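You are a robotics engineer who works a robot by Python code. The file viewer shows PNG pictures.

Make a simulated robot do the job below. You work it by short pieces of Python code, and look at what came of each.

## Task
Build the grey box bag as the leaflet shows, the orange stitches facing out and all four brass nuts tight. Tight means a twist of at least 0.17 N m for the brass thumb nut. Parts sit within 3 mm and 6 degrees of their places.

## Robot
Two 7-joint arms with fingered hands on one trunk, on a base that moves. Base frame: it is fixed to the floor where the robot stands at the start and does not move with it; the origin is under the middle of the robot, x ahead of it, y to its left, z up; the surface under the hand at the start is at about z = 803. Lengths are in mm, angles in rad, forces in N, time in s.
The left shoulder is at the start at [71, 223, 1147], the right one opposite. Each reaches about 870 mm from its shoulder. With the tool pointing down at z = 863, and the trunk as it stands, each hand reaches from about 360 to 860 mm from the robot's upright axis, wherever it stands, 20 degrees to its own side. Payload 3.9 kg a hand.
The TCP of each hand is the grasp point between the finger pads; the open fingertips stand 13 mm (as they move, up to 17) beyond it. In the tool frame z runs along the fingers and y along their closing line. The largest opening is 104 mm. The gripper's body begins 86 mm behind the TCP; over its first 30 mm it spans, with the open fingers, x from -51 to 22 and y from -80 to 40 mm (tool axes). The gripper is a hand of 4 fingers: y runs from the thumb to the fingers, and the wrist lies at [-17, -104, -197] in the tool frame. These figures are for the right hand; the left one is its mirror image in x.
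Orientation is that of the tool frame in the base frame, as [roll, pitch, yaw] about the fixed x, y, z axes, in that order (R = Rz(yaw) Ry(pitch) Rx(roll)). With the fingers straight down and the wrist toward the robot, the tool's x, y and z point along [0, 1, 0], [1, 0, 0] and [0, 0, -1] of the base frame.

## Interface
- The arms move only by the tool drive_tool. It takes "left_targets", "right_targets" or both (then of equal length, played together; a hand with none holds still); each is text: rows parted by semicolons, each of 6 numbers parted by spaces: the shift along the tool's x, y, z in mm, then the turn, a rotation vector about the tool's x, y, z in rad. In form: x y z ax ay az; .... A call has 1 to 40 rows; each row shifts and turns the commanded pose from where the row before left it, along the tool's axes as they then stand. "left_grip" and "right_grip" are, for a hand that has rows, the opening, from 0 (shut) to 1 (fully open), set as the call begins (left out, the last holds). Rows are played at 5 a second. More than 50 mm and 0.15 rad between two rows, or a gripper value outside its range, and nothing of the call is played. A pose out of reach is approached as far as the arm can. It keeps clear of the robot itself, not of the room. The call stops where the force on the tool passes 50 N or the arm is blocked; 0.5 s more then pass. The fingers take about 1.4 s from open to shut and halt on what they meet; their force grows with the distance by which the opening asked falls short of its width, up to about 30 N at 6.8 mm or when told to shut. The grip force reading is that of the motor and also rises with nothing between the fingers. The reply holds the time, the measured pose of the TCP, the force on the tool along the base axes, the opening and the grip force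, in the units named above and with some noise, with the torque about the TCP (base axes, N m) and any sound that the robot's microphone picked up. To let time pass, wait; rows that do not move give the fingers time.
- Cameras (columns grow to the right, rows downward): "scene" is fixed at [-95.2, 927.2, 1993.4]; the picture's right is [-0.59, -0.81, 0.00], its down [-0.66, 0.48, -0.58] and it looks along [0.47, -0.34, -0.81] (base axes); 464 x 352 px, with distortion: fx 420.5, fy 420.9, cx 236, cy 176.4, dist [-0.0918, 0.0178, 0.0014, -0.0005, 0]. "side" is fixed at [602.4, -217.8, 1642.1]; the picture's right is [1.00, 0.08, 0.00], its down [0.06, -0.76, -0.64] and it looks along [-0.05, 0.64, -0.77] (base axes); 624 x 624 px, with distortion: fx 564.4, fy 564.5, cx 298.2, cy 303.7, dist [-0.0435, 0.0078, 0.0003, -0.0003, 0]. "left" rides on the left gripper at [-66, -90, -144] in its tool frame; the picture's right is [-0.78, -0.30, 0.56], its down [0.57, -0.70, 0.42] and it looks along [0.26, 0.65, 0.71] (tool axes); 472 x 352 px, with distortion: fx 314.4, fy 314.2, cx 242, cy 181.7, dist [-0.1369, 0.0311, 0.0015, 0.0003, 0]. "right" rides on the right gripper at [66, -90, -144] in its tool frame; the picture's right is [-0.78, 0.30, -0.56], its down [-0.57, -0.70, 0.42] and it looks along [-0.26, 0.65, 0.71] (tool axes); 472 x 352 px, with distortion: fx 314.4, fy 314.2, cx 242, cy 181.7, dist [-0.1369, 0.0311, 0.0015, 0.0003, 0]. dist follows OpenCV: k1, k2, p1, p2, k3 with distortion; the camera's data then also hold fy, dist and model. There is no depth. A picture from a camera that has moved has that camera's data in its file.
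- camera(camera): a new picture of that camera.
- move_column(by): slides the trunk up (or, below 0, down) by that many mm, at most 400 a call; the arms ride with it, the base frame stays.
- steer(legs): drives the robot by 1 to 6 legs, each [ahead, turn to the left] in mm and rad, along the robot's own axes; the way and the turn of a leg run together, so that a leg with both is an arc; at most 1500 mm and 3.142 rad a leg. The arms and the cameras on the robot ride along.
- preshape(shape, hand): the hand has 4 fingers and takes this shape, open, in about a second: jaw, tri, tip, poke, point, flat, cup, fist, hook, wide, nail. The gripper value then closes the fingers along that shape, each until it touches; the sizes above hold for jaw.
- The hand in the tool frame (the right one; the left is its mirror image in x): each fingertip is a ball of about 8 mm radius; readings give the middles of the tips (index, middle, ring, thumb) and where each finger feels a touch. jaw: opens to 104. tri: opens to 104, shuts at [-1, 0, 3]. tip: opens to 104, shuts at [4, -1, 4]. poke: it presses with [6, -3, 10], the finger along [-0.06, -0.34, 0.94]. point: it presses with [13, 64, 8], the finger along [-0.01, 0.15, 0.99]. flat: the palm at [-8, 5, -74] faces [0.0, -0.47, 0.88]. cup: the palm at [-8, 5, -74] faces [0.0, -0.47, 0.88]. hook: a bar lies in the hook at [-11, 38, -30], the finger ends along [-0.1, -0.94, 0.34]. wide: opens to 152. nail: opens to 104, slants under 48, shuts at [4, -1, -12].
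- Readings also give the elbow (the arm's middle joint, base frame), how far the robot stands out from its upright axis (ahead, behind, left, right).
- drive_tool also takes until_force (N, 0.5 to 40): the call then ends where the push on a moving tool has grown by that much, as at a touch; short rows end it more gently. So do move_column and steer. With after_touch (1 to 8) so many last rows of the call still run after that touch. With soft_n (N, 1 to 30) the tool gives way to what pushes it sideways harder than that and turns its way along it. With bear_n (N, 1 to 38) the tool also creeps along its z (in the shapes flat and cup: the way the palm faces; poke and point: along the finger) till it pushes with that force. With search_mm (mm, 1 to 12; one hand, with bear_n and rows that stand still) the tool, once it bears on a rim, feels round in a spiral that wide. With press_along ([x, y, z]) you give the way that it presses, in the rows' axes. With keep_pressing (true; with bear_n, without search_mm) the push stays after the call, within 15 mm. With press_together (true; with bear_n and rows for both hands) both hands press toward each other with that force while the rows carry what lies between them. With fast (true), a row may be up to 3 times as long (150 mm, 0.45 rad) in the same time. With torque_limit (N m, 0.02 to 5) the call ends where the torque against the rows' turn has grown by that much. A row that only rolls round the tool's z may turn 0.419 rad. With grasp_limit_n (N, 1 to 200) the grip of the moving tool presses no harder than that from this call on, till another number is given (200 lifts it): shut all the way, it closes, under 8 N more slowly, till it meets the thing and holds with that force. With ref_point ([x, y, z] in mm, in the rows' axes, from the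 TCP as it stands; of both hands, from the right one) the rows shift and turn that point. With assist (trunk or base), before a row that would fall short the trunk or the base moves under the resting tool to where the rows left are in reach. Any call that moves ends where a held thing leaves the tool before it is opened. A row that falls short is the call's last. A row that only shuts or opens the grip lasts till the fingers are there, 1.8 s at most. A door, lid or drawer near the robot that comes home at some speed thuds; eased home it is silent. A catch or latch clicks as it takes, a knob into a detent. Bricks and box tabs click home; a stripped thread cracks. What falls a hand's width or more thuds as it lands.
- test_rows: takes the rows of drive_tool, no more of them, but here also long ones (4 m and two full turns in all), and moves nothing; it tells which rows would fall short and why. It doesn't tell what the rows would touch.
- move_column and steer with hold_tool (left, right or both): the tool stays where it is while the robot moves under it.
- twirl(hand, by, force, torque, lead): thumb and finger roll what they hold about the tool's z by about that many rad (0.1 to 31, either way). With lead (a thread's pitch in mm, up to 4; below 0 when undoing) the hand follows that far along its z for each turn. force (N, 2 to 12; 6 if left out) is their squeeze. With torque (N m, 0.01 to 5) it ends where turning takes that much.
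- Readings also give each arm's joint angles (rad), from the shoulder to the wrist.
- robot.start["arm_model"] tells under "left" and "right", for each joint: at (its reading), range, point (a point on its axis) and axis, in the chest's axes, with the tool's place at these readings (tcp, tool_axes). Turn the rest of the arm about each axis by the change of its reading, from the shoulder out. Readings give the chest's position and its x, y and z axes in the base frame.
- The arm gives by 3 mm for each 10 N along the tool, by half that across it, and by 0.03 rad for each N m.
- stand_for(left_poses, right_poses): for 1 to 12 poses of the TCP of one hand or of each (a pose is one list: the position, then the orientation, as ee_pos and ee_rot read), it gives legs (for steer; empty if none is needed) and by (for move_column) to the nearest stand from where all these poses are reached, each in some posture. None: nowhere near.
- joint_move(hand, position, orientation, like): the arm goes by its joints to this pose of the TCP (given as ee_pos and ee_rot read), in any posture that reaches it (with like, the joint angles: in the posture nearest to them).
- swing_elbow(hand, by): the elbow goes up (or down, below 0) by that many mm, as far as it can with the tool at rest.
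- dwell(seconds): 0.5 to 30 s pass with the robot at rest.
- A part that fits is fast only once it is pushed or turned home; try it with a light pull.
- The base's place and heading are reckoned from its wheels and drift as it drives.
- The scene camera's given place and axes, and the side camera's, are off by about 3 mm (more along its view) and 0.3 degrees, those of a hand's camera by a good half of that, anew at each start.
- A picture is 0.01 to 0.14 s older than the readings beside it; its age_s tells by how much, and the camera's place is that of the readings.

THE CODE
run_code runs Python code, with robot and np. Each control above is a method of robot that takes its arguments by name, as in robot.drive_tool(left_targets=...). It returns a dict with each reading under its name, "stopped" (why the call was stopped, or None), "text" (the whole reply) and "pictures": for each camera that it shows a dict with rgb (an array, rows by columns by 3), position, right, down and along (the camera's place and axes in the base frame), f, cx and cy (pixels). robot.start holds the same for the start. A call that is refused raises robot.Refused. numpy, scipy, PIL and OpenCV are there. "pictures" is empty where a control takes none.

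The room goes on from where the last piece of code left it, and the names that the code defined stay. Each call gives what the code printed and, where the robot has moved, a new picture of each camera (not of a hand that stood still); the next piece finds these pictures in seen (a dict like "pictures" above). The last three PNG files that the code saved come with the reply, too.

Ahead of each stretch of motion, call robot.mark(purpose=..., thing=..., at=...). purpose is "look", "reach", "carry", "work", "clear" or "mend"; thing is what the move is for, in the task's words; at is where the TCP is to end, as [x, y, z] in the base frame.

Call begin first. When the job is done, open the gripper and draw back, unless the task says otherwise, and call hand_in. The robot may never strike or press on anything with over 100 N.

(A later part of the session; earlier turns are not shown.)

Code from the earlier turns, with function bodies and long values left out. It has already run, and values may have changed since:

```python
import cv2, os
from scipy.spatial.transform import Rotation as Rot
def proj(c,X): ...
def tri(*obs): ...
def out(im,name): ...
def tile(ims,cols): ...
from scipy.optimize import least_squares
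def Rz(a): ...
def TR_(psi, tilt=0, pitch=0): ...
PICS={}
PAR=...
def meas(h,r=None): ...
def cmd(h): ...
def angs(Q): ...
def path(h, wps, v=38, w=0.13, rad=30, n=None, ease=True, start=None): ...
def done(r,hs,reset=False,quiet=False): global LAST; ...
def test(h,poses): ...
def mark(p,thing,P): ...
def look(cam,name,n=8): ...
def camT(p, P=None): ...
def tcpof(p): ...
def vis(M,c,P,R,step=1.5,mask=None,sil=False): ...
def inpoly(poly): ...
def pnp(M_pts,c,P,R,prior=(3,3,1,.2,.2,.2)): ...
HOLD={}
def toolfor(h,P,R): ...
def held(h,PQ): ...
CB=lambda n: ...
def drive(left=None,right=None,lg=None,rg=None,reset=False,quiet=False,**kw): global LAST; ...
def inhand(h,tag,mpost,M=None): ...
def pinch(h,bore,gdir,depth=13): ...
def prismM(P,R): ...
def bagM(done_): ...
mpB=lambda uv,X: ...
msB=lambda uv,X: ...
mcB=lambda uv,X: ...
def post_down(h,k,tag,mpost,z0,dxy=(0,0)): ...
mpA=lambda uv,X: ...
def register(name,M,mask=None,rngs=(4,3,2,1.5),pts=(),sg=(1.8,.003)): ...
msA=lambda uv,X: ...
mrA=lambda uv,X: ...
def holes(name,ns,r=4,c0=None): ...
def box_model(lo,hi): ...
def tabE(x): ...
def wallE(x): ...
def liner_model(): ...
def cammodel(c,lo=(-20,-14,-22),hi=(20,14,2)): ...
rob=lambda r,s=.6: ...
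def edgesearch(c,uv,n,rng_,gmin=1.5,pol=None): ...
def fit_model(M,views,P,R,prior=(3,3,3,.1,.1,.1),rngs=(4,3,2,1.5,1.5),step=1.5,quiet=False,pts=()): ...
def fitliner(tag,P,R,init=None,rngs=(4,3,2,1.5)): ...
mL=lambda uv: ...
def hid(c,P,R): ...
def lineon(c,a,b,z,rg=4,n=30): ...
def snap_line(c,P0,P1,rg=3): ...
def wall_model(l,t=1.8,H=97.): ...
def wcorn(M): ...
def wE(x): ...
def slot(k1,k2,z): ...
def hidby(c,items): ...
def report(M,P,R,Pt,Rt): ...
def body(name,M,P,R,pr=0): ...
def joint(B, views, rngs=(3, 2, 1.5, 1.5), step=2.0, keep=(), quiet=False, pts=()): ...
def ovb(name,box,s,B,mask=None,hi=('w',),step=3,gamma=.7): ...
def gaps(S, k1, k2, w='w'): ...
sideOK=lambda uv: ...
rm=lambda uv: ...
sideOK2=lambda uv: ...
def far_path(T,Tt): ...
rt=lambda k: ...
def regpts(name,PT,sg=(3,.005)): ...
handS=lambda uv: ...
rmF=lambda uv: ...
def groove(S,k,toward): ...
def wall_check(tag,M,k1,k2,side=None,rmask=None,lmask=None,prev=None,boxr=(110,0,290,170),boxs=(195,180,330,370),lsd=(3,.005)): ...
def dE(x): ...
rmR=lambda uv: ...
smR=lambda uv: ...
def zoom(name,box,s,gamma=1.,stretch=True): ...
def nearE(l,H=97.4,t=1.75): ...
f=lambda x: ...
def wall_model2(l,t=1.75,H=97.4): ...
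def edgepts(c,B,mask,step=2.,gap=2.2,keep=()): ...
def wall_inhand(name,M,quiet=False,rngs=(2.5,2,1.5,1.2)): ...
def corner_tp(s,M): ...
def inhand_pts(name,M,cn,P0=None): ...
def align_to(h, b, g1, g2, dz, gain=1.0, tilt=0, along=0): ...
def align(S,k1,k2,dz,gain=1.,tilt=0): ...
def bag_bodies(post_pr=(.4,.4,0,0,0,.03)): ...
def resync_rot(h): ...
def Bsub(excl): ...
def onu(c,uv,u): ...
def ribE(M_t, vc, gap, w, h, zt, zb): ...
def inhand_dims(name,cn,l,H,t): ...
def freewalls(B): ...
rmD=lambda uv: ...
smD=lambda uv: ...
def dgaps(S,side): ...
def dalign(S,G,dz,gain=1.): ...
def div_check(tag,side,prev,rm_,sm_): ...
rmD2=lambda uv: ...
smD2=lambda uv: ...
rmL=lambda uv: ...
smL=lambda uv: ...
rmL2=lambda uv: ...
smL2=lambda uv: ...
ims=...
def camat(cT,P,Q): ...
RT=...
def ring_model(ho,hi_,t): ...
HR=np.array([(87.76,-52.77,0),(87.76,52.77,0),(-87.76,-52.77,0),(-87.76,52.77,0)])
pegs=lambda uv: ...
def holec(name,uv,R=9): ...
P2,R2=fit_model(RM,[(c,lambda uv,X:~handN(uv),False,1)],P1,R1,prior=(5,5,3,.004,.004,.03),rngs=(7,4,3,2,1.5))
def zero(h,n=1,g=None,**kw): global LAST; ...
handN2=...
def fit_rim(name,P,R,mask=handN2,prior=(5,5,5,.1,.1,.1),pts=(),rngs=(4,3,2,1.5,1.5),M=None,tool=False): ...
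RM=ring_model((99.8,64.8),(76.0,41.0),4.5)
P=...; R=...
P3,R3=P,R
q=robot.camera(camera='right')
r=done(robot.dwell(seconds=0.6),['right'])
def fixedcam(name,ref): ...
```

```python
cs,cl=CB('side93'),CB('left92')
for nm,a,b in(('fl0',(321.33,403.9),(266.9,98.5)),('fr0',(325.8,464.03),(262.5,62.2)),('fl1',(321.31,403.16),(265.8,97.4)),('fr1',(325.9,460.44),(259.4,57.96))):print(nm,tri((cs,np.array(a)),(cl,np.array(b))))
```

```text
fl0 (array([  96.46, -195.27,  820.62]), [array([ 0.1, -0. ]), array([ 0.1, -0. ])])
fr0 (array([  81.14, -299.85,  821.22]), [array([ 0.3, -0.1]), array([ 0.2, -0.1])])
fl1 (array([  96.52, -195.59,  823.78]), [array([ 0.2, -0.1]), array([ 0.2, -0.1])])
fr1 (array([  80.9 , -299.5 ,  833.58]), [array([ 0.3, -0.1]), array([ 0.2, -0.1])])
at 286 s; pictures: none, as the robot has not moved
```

```python
look('right','right97',16)
r=done(robot.dwell(seconds=3),['right'])
look('right','right98',16);look('side','side98',16)
for n in('96','97','98'):print(n,holec('right'+n,(148,53),7)[0],holec('right'+n,(76,162),12)[0])
print(holec('side98',(321.3,403),4)[0],holec('side98',(326,460.5),4)[0])
out(tile([zoom('right'+n,(190,170,290,290),8,.55) for n in('95','98')],2),'a.png')
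```

```text
R t 289.0 P [   0.6 -286.4  823. ] ang [71.72  0.11 -0.09] dP [-0.2  5.5 -2.3] dR [ 0.12  0.08 -0.18] F [ 0.6 -1.1 -0.1] M [-0.04  0.   -0.01] w 14.4 g 7.7 
   q [0.691, 0.991, -1.499, 1.403, 2.192, -0.389, -1.431] elb [-206. -470. 1307.] tips [[8.1, 12.9, -11.0], [-11.7, -3.1, -56.6], [-30.2, -3.8, -63.7], [0.5, -18.1, -12.7]]
   >> left_mean force: [-0.06, -0.16, 0.01]
   >> right_mean force: [0.07, 0.17, -0.81]
   >> right_touch: [[2.7, 9.1, -4.6], -, -, [-1.0, -13.4, -4.9]]
96 [148.32  53.38] [ 76.46 162.57]
97 [148.09  53.53] [ 76.27 163.06]
98 [150.53  53.24] [ 77.37 160.29]
[322.34 403.65] [326.02 461.25]
at 289 s; pictures: scene, side, a.png
```

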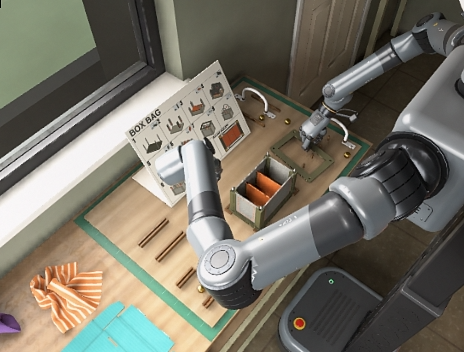

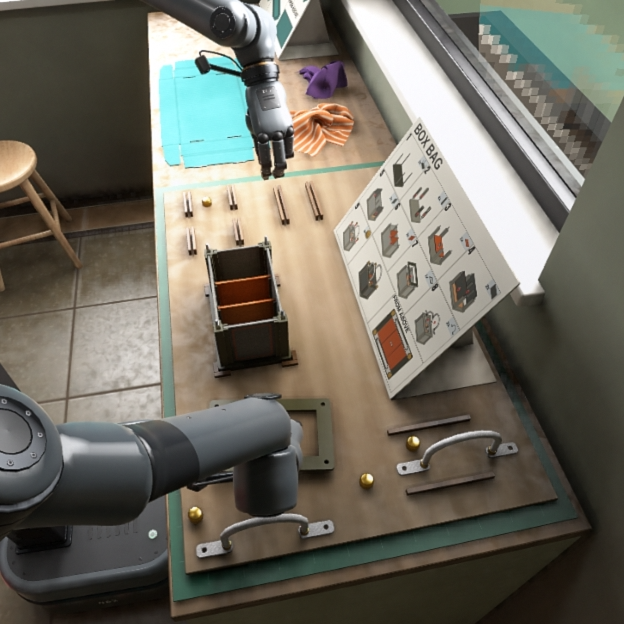

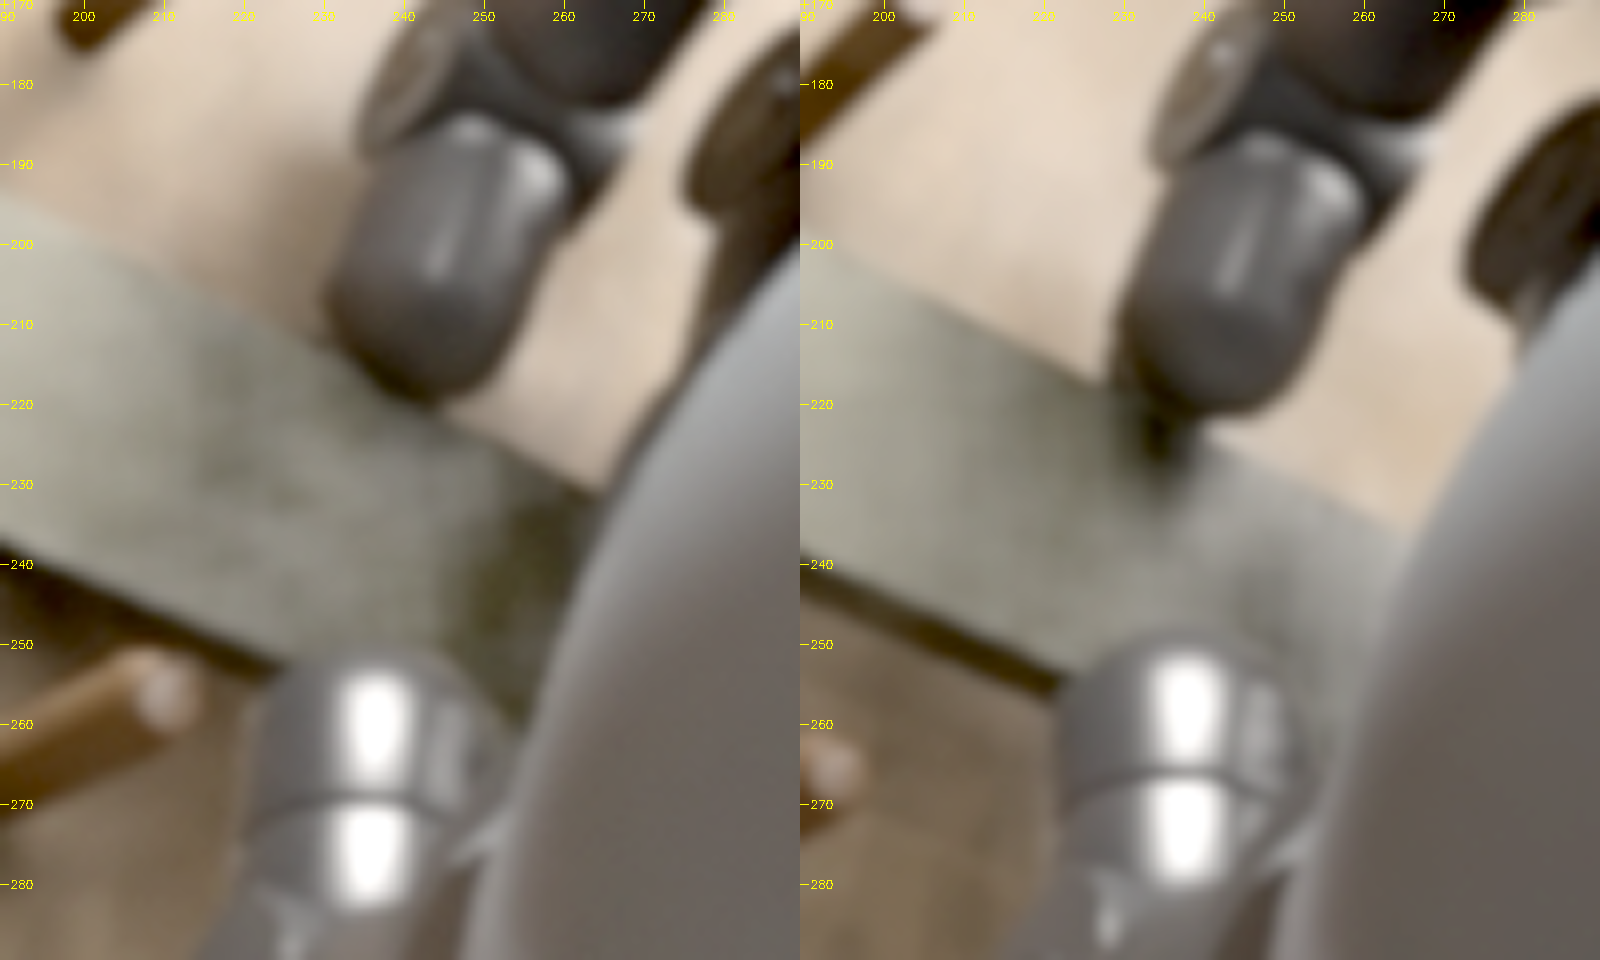

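```python
def edgeset(name,P,R,M,mask,rg=3,step=1.5):
    c=camT(PICS[name]);X,T=vis(M,c,P,R,step,lambda uv,X:~mask(uv),False)
    uv=proj(c,X@R.T+P);t=proj(c,(X+.3*T)@R.T+P)-uv;t/=np.linalg.norm(t,axis=1)[:,None];n=np.c_[-t[:,1],t[:,0]]
    return c,X,uv,n
def diff_fit(n0,n1,P,R,M,mask,prior=(3,3,3,.1,.1,.1)):
    # pose change between two hand pictures, by matching brightness profiles across the model's edges
    c,X,uv,n=edgeset(n0,P,R,M,mask)
    k=np.linspace(-3,3,13);S=uv[:,None]+k[None,:,None]*n[:,None]
    g=lambda nm:cv2.GaussianBlur(np.log(PICS[nm]['rgbf'].astype(np.float32).sum(2)+30),(0,0),.7)
    from scipy.ndimage import map_coordinates as mc
    g0,g1=g(n0),g(n1);sm=lambda G,S:mc(G,[S[...,1],S[...,0]],order=1,mode='nearest');z=lambda a:a-a.mean(1,keepdims=True)
    a0=z(sm(g0,S));pose=lambda x:(P+x[:3],Rot.from_rotvec(x[3:]).as_matrix()@R)
    def res(x):
        p,r_=pose(x);d=proj(c,X@r_.T+p)-uv;return np.r_[(z(sm(g1,S+d[:,None]))-a0).ravel()*8,x/np.array(prior)]
    s=least_squares(res,np.zeros(6),x_scale=[1,1,1,.02,.02,.02],loss='soft_l1',f_scale=.5,diff_step=None,jac='3-point');return pose(s.x),s.x
Pt,Qt=tcpof(PICS['right96']);Ph,Rh=(P3-Pt)@Qt,Qt.T@R3
for a,b in(('96','97'),('97','98')):
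    (p,r_),x=diff_fit('right'+a,'right'+b,Ph,Rh,RM,handN2)
    print(a,b,'rot(tool)',np.degrees(x[3:]),'shift of inner edge',(p+r_@[0,-41,0])-(Ph+Rh@[0,-41,0]),'outer',(p+r_@[0,-64.8,0])-(Ph+Rh@[0,-64.8,0]),'far',(p+r_@[0,64.8,0])-(Ph+Rh@[0,64.8,0]))
print(Ph+Rh@[0,-41,0],Ph+Rh@[0,-64.8,0])
for n in('97','98'):print(n,holec('left'+n,(265.7,97.6),3)[0] if 'left'+n in PICS else None)
look('left','left98',16)
a=holec('left98',(265.7,97.6),3)[0];b=holec('left98',(259.3,58),3)[0]
print(tri((cs,np.array((322.34,403.65))),(cl,a)),tri((cs,np.array((326.02,461.25))),(cl,b)))
```

```text
96 97 rot(tool) [ 0.11 -0.28 -0.01] shift of inner edge [-0.04 -0.22 -0.36] outer [-0.04 -0.22 -0.42] far [-0.05 -0.23 -0.08]
97 98 rot(tool) [-0.1   0.34  0.84] shift of inner edge [0.1  0.25 0.36] outer [0.44 0.19 0.42] far [-1.4   0.51  0.07]
[ 8.18 11.37 -0.37] [  4.27 -12.08  -1.67]
97 [265.8   97.35]
98 None
(array([  97.77, -196.88,  823.81]), [array([ 0.1, -0. ]), array([ 0.1, -0.1])]) (array([  80.86, -300.67,  833.25]), [array([ 0.3, -0.1]), array([ 0.2, -0.1])])
at 289 s; pictures: none, as the robot has not moved
```

```python
Rw=Rz(np.radians(-9.25))@Rot.from_euler('x',-5.1,degrees=True).as_matrix();Pw=np.array([80.9,-300.7,832.3])-Rw@HR[0]
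Pm,Qm=meas('right');HOLD['right']=((Pw-Pm)@Qm,Qm.T@Rw);print(HOLD['right'][0])
CB0=np.mean([RT[k] for k in RT],0)
Rt_=Rz(np.radians(-90+0.22+1.2))@Rot.from_euler('x',-1.5,degrees=True).as_matrix()
T=toolfor('right',CB0+[0,0,4+13],Rt_);T=(T[0]+[0,-2.5,0],T[1]);print(T[0],angs(T[1]))
P0,Q0=cmd('right')
ps=path('right',[(P0+[0,0,40],Q0),(P0+[-8,10,135],TR_(60,0,1.5)),(T[0]+[0,-25,10],Rz(np.radians(7))@T[1]),T],v=22,w=.085,rad=[15,35,15,0]);print(len(ps));test('right',ps)
cn=np.array([(sx*99.8,sy*64.8,-4.5) for sx in(-1,1) for sy in(-1,1)])
for pq in ps:
    P,R=held('right',pq);C=cn@R.T+P;print(pq[0].round(),angs(pq[1]).round(),'low',C[:,2].min().round(),'max v',C[:,1].max().round(),'max u',C[:,0].max().round())
```

```text
[14.19 49.74 -4.5 ]
[-52.06  -8.72 953.88] [-7.63  0.68 -3.65]
22
every row is in reach
right fingertips at the last pose, as now bent (base frame): [[411.0, 410.0, 964.0], [394.0, 388.0, 1009.0], [396.0, 369.0, 1015.0], [381.0, 398.0, 964.0]]
[   1. -292.  834.] [72.  0. -0.] low 828.0 max v -161.0 max u 111.0
[   1. -292.  851.] [72.  0.  0.] low 845.0 max v -161.0 max u 111.0
[   0. -291.  873.] [71.  0.  0.] low 867.0 max v -159.0 max u 113.0
[  -2. -289.  895.] [68.  0.  0.] low 888.0 max v -153.0 max u 115.0
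[  -4. -286.  917.] [65.  0.  1.] low 909.0 max v -147.0 max u 117.0
[  -5. -283.  937.] [63.  0.  1.] low 929.0 max v -140.0 max u 120.0
[  -8. -275.  952.] [59. -0.  1.] low 943.0 max v -128.0 max u 122.0
[ -11. -261.  959.] [55. -0.  1.] low 951.0 max v -111.0 max u 124.0
[ -14. -242.  961.] [50. -0.  1.] low 953.0 max v -89.0 max u 125.0
[ -18. -222.  961.] [45. -0.  0.] low 954.0 max v -66.0 max u 125.0
[ -22. -202.  961.] [41. -0. -0.] low 955.0 max v -45.0 max u 125.0
[ -25. -182.  962.] [36. -0. -1.] low 956.0 max v -26.0 max u 123.0
[ -29. -162.  962.] [31. -0. -1.] low 957.0 max v -7.0 max u 120.0
[ -32. -142.  962.] [26. -0. -2.] low 958.0 max v 11.0 max u 116.0
[ -36. -122.  963.] [21. -0. -2.] low 959.0 max v 27.0 max u 111.0
[ -40. -102.  963.] [16. -0. -2.] low 961.0 max v 43.0 max u 105.0
[-43. -82. 963.] [11.  0. -3.] low 962.0 max v 57.0 max u 98.0
[-47. -62. 963.] [ 6.  0. -3.] low 963.0 max v 70.0 max u 90.0
[-50. -43. 964.] [ 2.  1. -3.] low 965.0 max v 83.0 max u 80.0
[-52. -25. 960.] [-3.  1. -4.] low 962.0 max v 92.0 max u 73.0
[-52. -14. 956.] [-6.  1. -4.] low 958.0 max v 98.0 max u 68.0
[-52.  -9. 954.] [-8.  1. -4.] low 956.0 max v 100.0 max u 66.0
at 289 s; pictures: scene, side
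```

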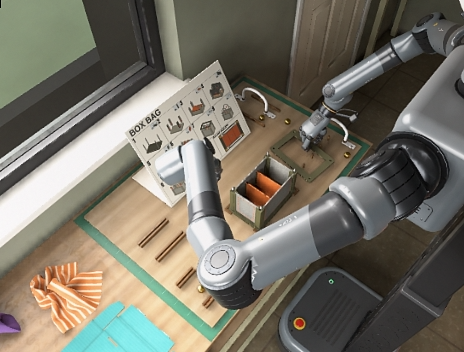

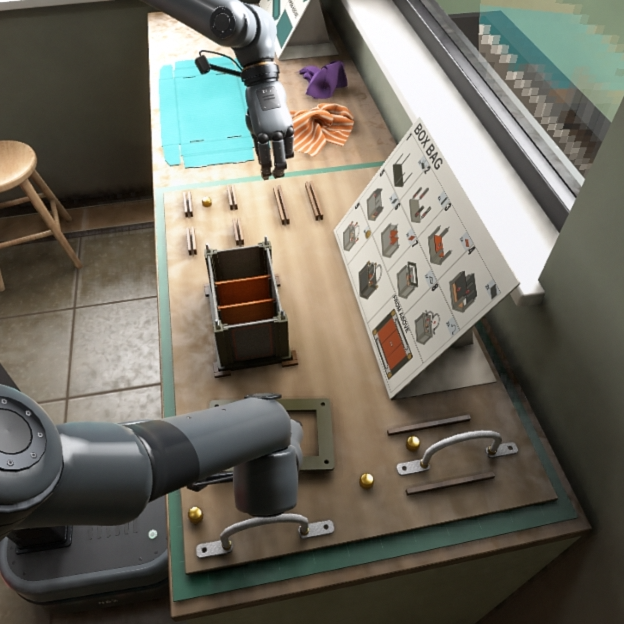

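```python
T=(T[0]+[0,0,2],T[1])
ps=path('right',[(P0+[0,0,40],Q0),(P0+[-8,10,152],TR_(60,0,-2)),(T[0]+[0,-25,18],Rz(np.radians(7))@T[1]),T],v=22,w=.085,rad=[15,35,15,0]);print(len(ps))
mark('carry','rim frame',T[0])
r=drive(right=ps)
for cam in('right','side','left'):look(cam,cam+'99',12)
out(zoom('right99',(0,0,472,352),3.5,.7),'a.png');out(tile([zoom('left99',(230,0,472,220),4,.7),zoom('side99',(180,220,310,350),6.7,.7)],2),'b.png')
```

```text
23
R t 294.7 P [-48.9  -5.4 953. ] ang [-7.5   0.57 -3.76] dP [ 3.2  3.3 -2.9] dR [-0.12 -0.1   0.12] F [-0.1 -0.5 -1.1] M [ 0.01  0.04 -0.01] w 14.6 g 7.8 
   q [-0.012, 0.208, -1.136, 1.742, -0.613, -1.337, 1.344] elb [-363. -291. 1138.] tips [[8.1, 12.9, -11.0], [-11.7, -3.1, -56.6], [-30.2, -3.8, -63.7], [0.7, -18.7, -12.8]]
   >> right_touch: [[2.8, 9.3, -4.3], -, -, [-0.6, -13.4, -4.9]]
   >> right joints allow a turn about the tool's z of: [0.524, -5.236]
at 295 s; pictures: scene, right, side, a.png, b.png
```

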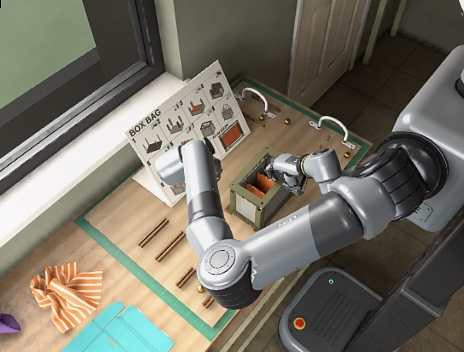

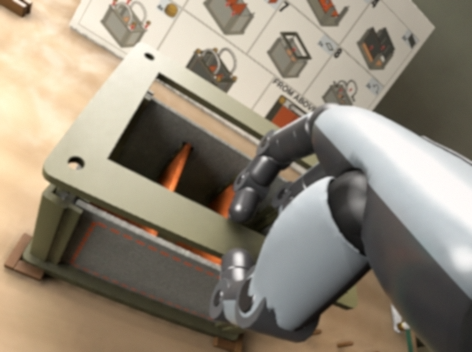

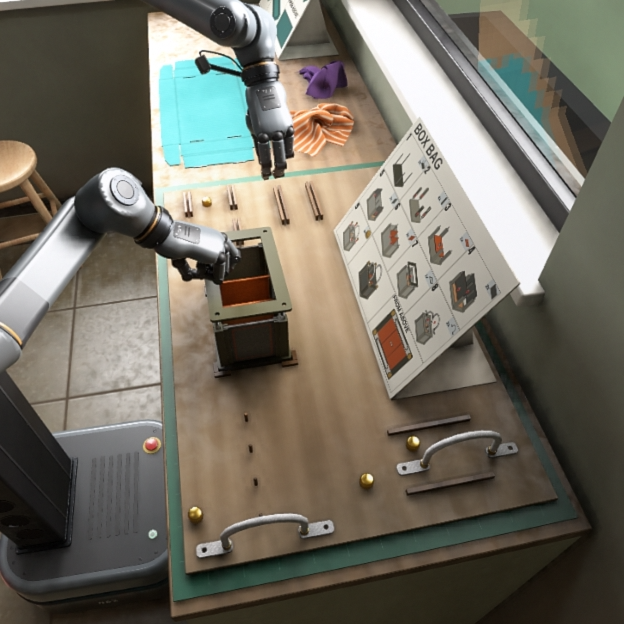

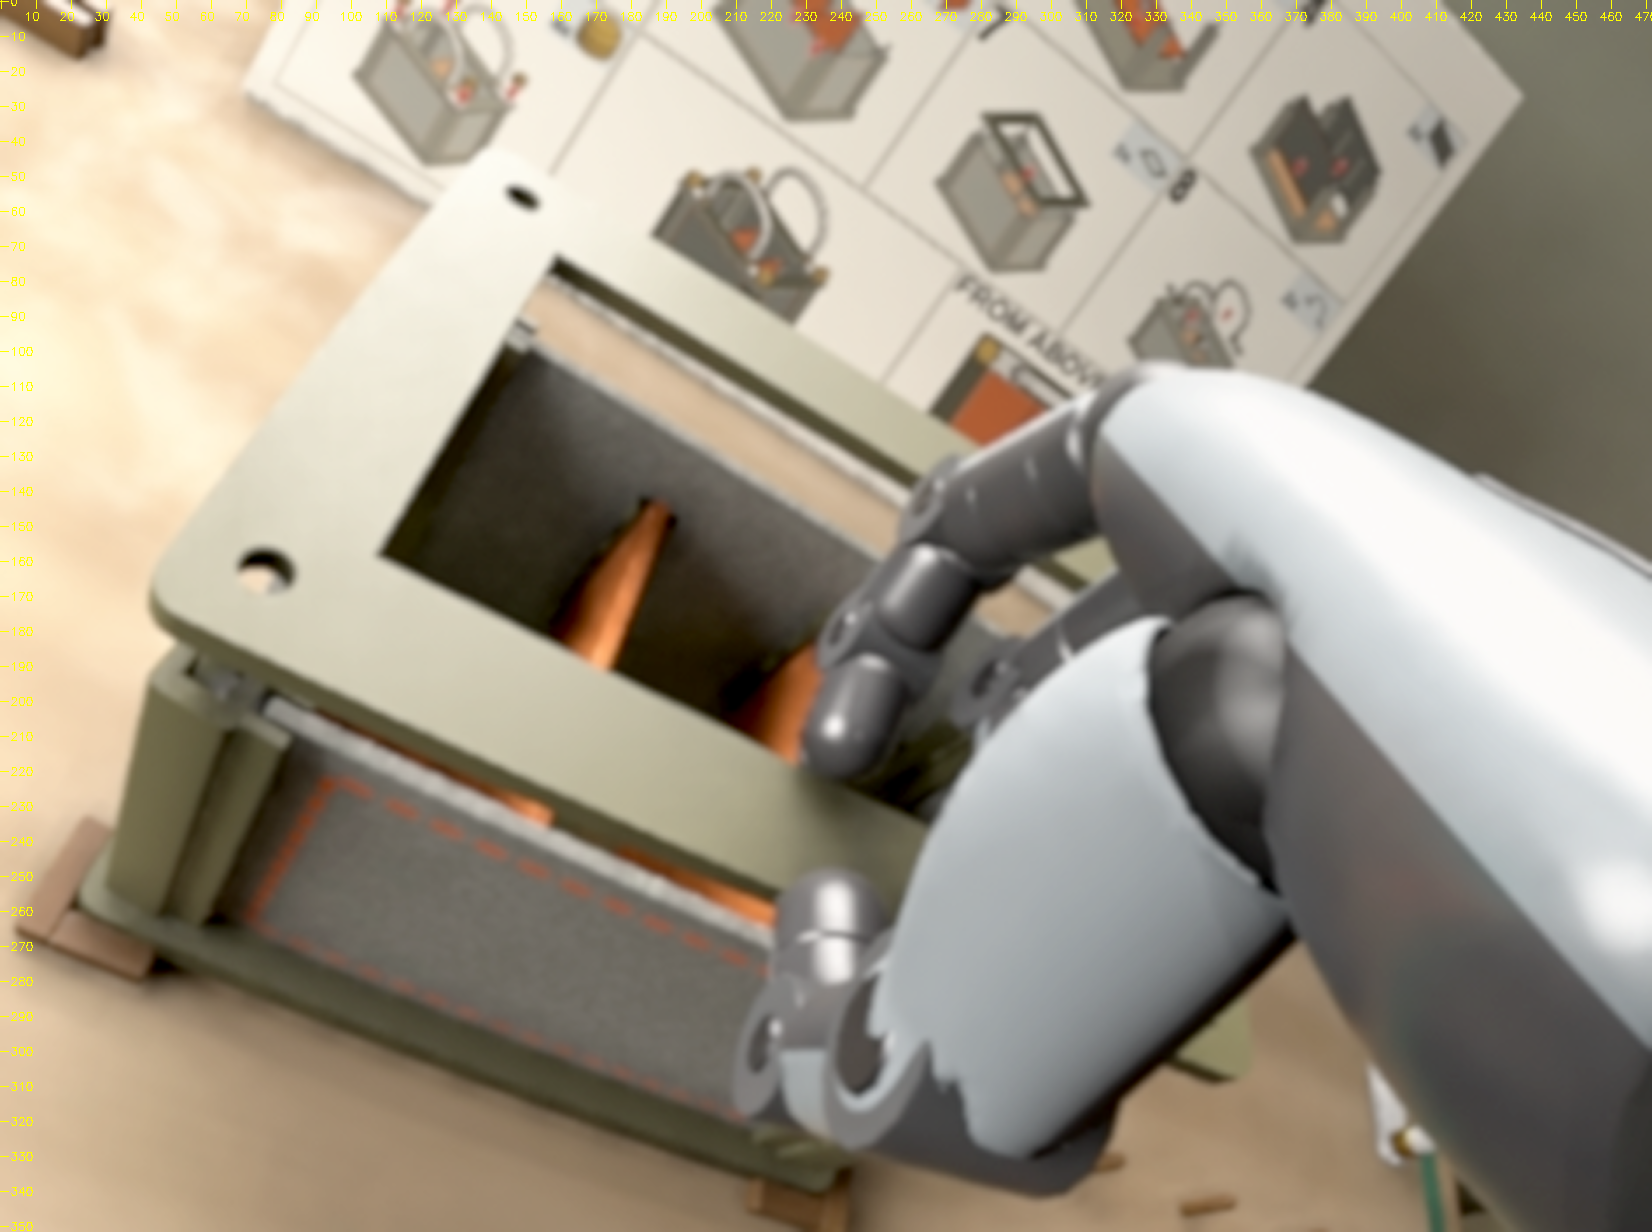

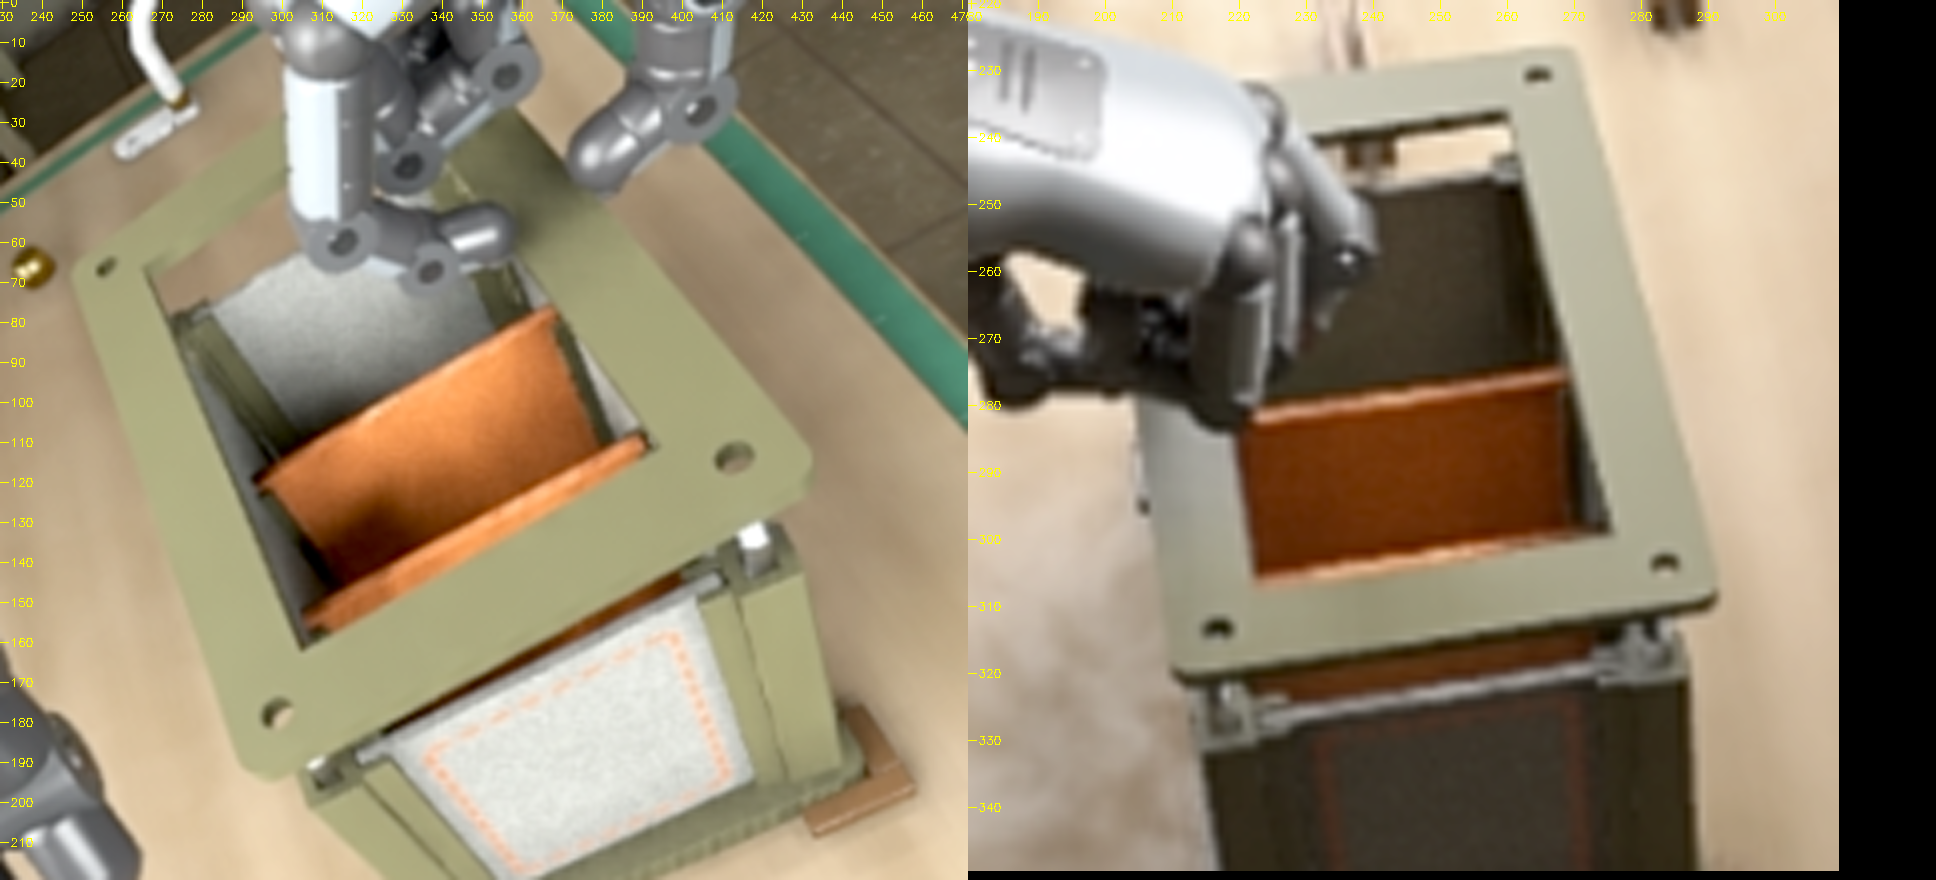

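```python
def shift_of(n0,n1,box):
    g=lambda n:np.log(PICS[n]['rgbf'].astype(np.float32).sum(2)+30)
    a,b=g(n0),g(n1);m=np.zeros(a.shape,np.uint8);m[box[1]:box[3],box[0]:box[2]]=255
    W=np.eye(2,3,dtype=np.float32);hp=lambda x:x-cv2.GaussianBlur(x,(0,0),4)
    cc,W=cv2.findTransformECC(hp(a)[box[1]:box[3],box[0]:box[2]].copy(),hp(b)[box[1]:box[3],box[0]:box[2]].copy(),W,cv2.MOTION_TRANSLATION,(3,100,1e-6),None,1);return W[:,2],cc
for bx in((320,205,375,255),(415,160,462,212),(255,5,285,45),(225,55,246,78),(330,185,420,225)):print(bx,shift_of('left98','left99',bx),shift_of('left92','left99',bx))
print(shift_of('side98','side99',(205,340,300,380)))
def z2(name,cx,cy,h,s,pts=(),g=.8):
    im=zoom(name,(cx-h,cy-h,cx+h,cy+h),s,g)
    for p in pts:cv2.drawMarker(im,(int((p[0]-cx+h+.5)*s),int((p[1]-cy+h+.5)*s)),(255,0,255),cv2.MARKER_CROSS,11,1)
    return im
cl=CB('left92');cs=CB('side98')
ims=[z2('left98',int(p[0]),int(p[1])+3,11,14,[p]) for p in [proj(cl,RT[k]) for k in('nl','fl','fr','nr')]]
ims+=[z2('left99',x,y,11,14) for x,y in((412,113),(298,177),(255,66),(340,20))]
ims+=[z2('side98',int(p[0]),int(p[1])+2,7,22,[p]) for p in [proj(cs,RT[k]) for k in('nl','fl','fr','nr')]]
ims+=[z2('side99',x,y,7,22) for x,y in((207,237),(264,231),(283,303),(217,313))]
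out(tile(ims,4),'a.png')
print([proj(cl,RT[k]) for k in RT],[proj(cs,RT[k]) for k in RT])
```

```text
(320, 205, 375, 255) (array([ 0.15, -0.06], dtype=float32), 0.9896463400594259) (array([ 0.15, -0.42], dtype=float32), 0.9696449471427127)
(415, 160, 462, 212) (array([ 0.13, -0.05], dtype=float32), 0.9897124803353765) (array([ 0.15, -0.55], dtype=float32), 0.9649367168239259)
Traceback (most recent call last):
  File "code171", line 6, in <module>
    for bx in((320,205,375,255),(415,160,462,212),(255,5,285,45),(225,55,246,78),(330,185,420,225)):print(bx,shift_of('left98','left99',bx),shift_of('left92','left99',bx))
                                                                                                             ~~~~~~~~^^^^^^^^^^^^^^^^^^^^^^
  File "code171", line 5, in shift_of
    cc,W=cv2.findTransformECC(hp(a)[box[1]:box[3],box[0]:box[2]].copy(),hp(b)[box[1]:box[3],box[0]:box[2]].copy(),W,cv2.MOTION_TRANSLATION,(3,100,1e-6),None,1);return W[:,2],cc
         ~~~~~~~~~~~~~~~~~~~~^^^^^^^^^^^^^^^^^^^^^^^^^^^^^^^^^^^^^^^^^^^^^^^^^^^^^^^^^^^^^^^^^^^^^^^^^^^^^^^^^^^^^^^^^^^^^^^^^^^^^^^^^^^^^^^^^^^^^^^^^^^^^^^^^^
cv2.error: OpenCV(4.12.0) /io/opencv/modules/video/src/ecc.cpp:574: error: (-7:Iterations do not converge) NaN encountered. in function 'findTransformECC'
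at 295 s; pictures: none, as the robot has not moved
```

```python
for bx in((225,55,246,78),(330,185,420,225)):print(bx,shift_of('left98','left99',bx),shift_of('left92','left99',bx))
print(shift_of('side98','side99',(205,340,300,380)))
def z2(name,cx,cy,h,s,pts=(),g=.8):
    im=zoom(name,(cx-h,cy-h,cx+h,cy+h),s,g)
    for p in pts:cv2.drawMarker(im,(int((p[0]-cx+h+.5)*s),int((p[1]-cy+h+.5)*s)),(255,0,255),cv2.MARKER_CROSS,11,1)
    return im
cl=CB('left92');cs=CB('side98')
ims=[z2('left98',int(p[0]),int(p[1])+3,11,18,[p]) for p in [proj(cl,RT[k]) for k in('nl','fl','fr','nr')]]
ims+=[z2('left99',x,y,11,18) for x,y in((412,113),(298,177),(255,66),(340,20))]
ims+=[z2('side98',int(p[0]),int(p[1])+2,7,28,[p]) for p in [proj(cs,RT[k]) for k in('nl','fl','fr','nr')]]
ims+=[z2('side99',x,y,7,28) for x,y in((207,237),(264,231),(283,303),(217,313))]
out(tile(ims,4),'a.png')
print([proj(cl,RT[k]) for k in RT],[proj(cs,RT[k]) for k in RT])
```

```text
(225, 55, 246, 78) (array([-0., -0.], dtype=float32), 0.9940549228870702) (array([-0.31, -0.42], dtype=float32), 0.9848379960658702)
(330, 185, 420, 225) (array([ 0.12, -0.06], dtype=float32), 0.990618919673201) (array([ 0.06, -0.46], dtype=float32), 0.9673724067594499)
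(array([-0.01,  0.05], dtype=float32), 0.9771564297273765)
[array([415.69, 126.43]), array([302.62, 183.67]), array([339.94,  24.67]), array([264.3 ,  73.16])] [array([206.35, 244.06]), array([265.12, 236.09]), array([216.09, 320.45]), array([281.98, 310.48])]
at 295 s; pictures: a.png
```

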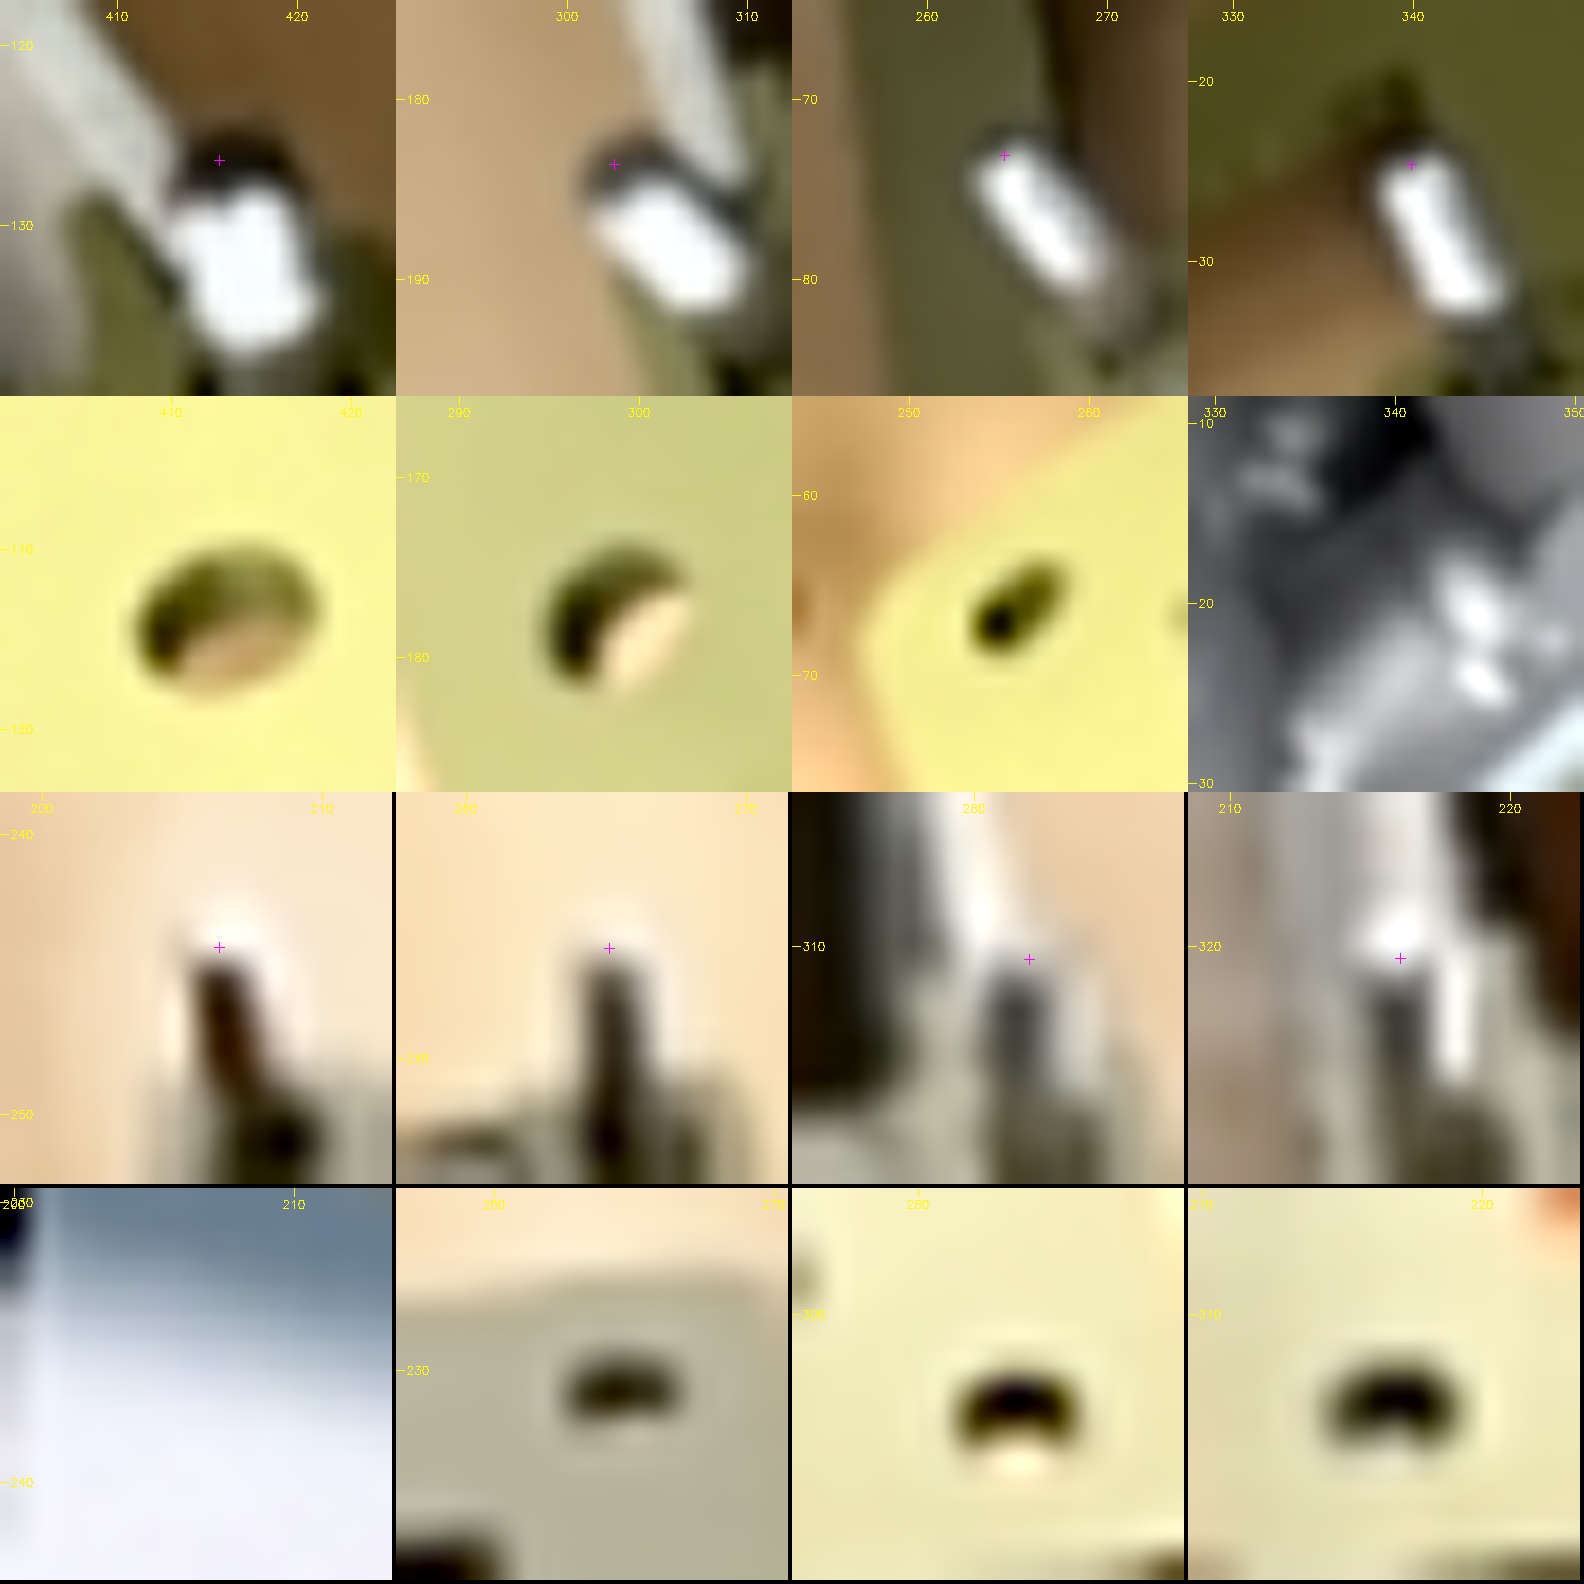

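```python
HK={'fr':HR[1],'nr':HR[0],'nl':HR[2],'fl':HR[3]}
tipL={'nl':(416.7,127.1),'fl':(303.5,184.35),'fr':(264.55,73.0),'nr':(339.9,24.4)}
tipS={'nl':(206.5,243.7),'fl':(265.2,235.9),'fr':(281.85,310.1),'nr':(216.1,319.9)}
offL={k:np.array(v)-proj(cl,RT[k]) for k,v in tipL.items()};offS={k:np.array(v)-proj(cs,RT[k]) for k,v in tipS.items()}
for k in RT:print(k,tri((cl,np.array(tipL[k])),(cs,np.array(tipS[k])))[0]-RT[k])
def rim_solve(hl,hs,P,R,dl=(0,0),extra=()):
    ob=[(cl,HK[k],np.array(v)-offL[k]-dl,3) for k,v in hl.items()]+[(cs,HK[k],np.array(v)-offS[k],3) for k,v in hs.items()]+list(extra)
    pose=lambda x:(P+x[:3],Rot.from_rotvec(x[3:]).as_matrix()@R)
    f=lambda x:np.concatenate([(proj(c,pose(x)[1]@X+pose(x)[0])-uv)*w for c,X,uv,w in ob]+[x/[20,20,20,.3,.3,.3]])
    s=least_squares(f,np.zeros(6),x_scale=[1,1,1,.01,.01,.01]);P,R=pose(s.x);print('res',(s.fun[:-6]/3).round(2),'sd',np.sqrt(np.diag(np.linalg.inv(s.jac.T@s.jac)))*[1,1,1,57,57,57])
    for k in RT:print('  ',k,'hole underside - rod tip',P+R@(HK[k]+[0,0,-4])-RT[k])
    print('  rot',np.degrees(Rot.from_matrix(R@Rz(np.radians(90-.22))).as_rotvec()));return P,R
Pw,Rw=held('right',meas('right'))
Pw,Rw=rim_solve({'nl':(413.1,113.9),'fl':(298.9,177.8),'fr':(256.0,66.2)},{'fl':(264.6,231.1),'fr':(283.5,303.8),'nr':(216.8,313.7)},Pw,Rw)
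PAR['n:left99']=PAR['n:left92'].copy()
Bq=bag_bodies()+[body('w',RM,Pw,Rw,(3,3,3,.03,.03,.03))]
out(tile([ovb('left99',(230,0,472,220),4,Bq),ovb('side99',(180,220,310,350),6.7,Bq)],2),'b.png');out(ovb('right99',(0,20,370,352),4,Bq),'a.png')
```

```text
nl [-0.01  1.   -0.05]
fl [-0.09  0.79 -0.42]
nr [0.07 0.54 0.72]
fr [-0.29  0.49  0.36]
res [ 0.13 -0.04 -0.21  0.11  0.08 -0.09 -0.19  0.13  0.04  0.03  0.14 -0.02] sd [0.16 0.26 0.27 0.18 0.28 0.1 ]
   nl hole underside - rod tip [-0.94 -2.7  10.58]
   fl hole underside - rod tip [-1.01 -0.37  7.78]
   nr hole underside - rod tip [ 3.02 -2.6  14.02]
   fr hole underside - rod tip [ 2.95 -0.28 11.22]
  rot [-1.15  1.5   1.28]
at 295 s; pictures: b.png, a.png
```

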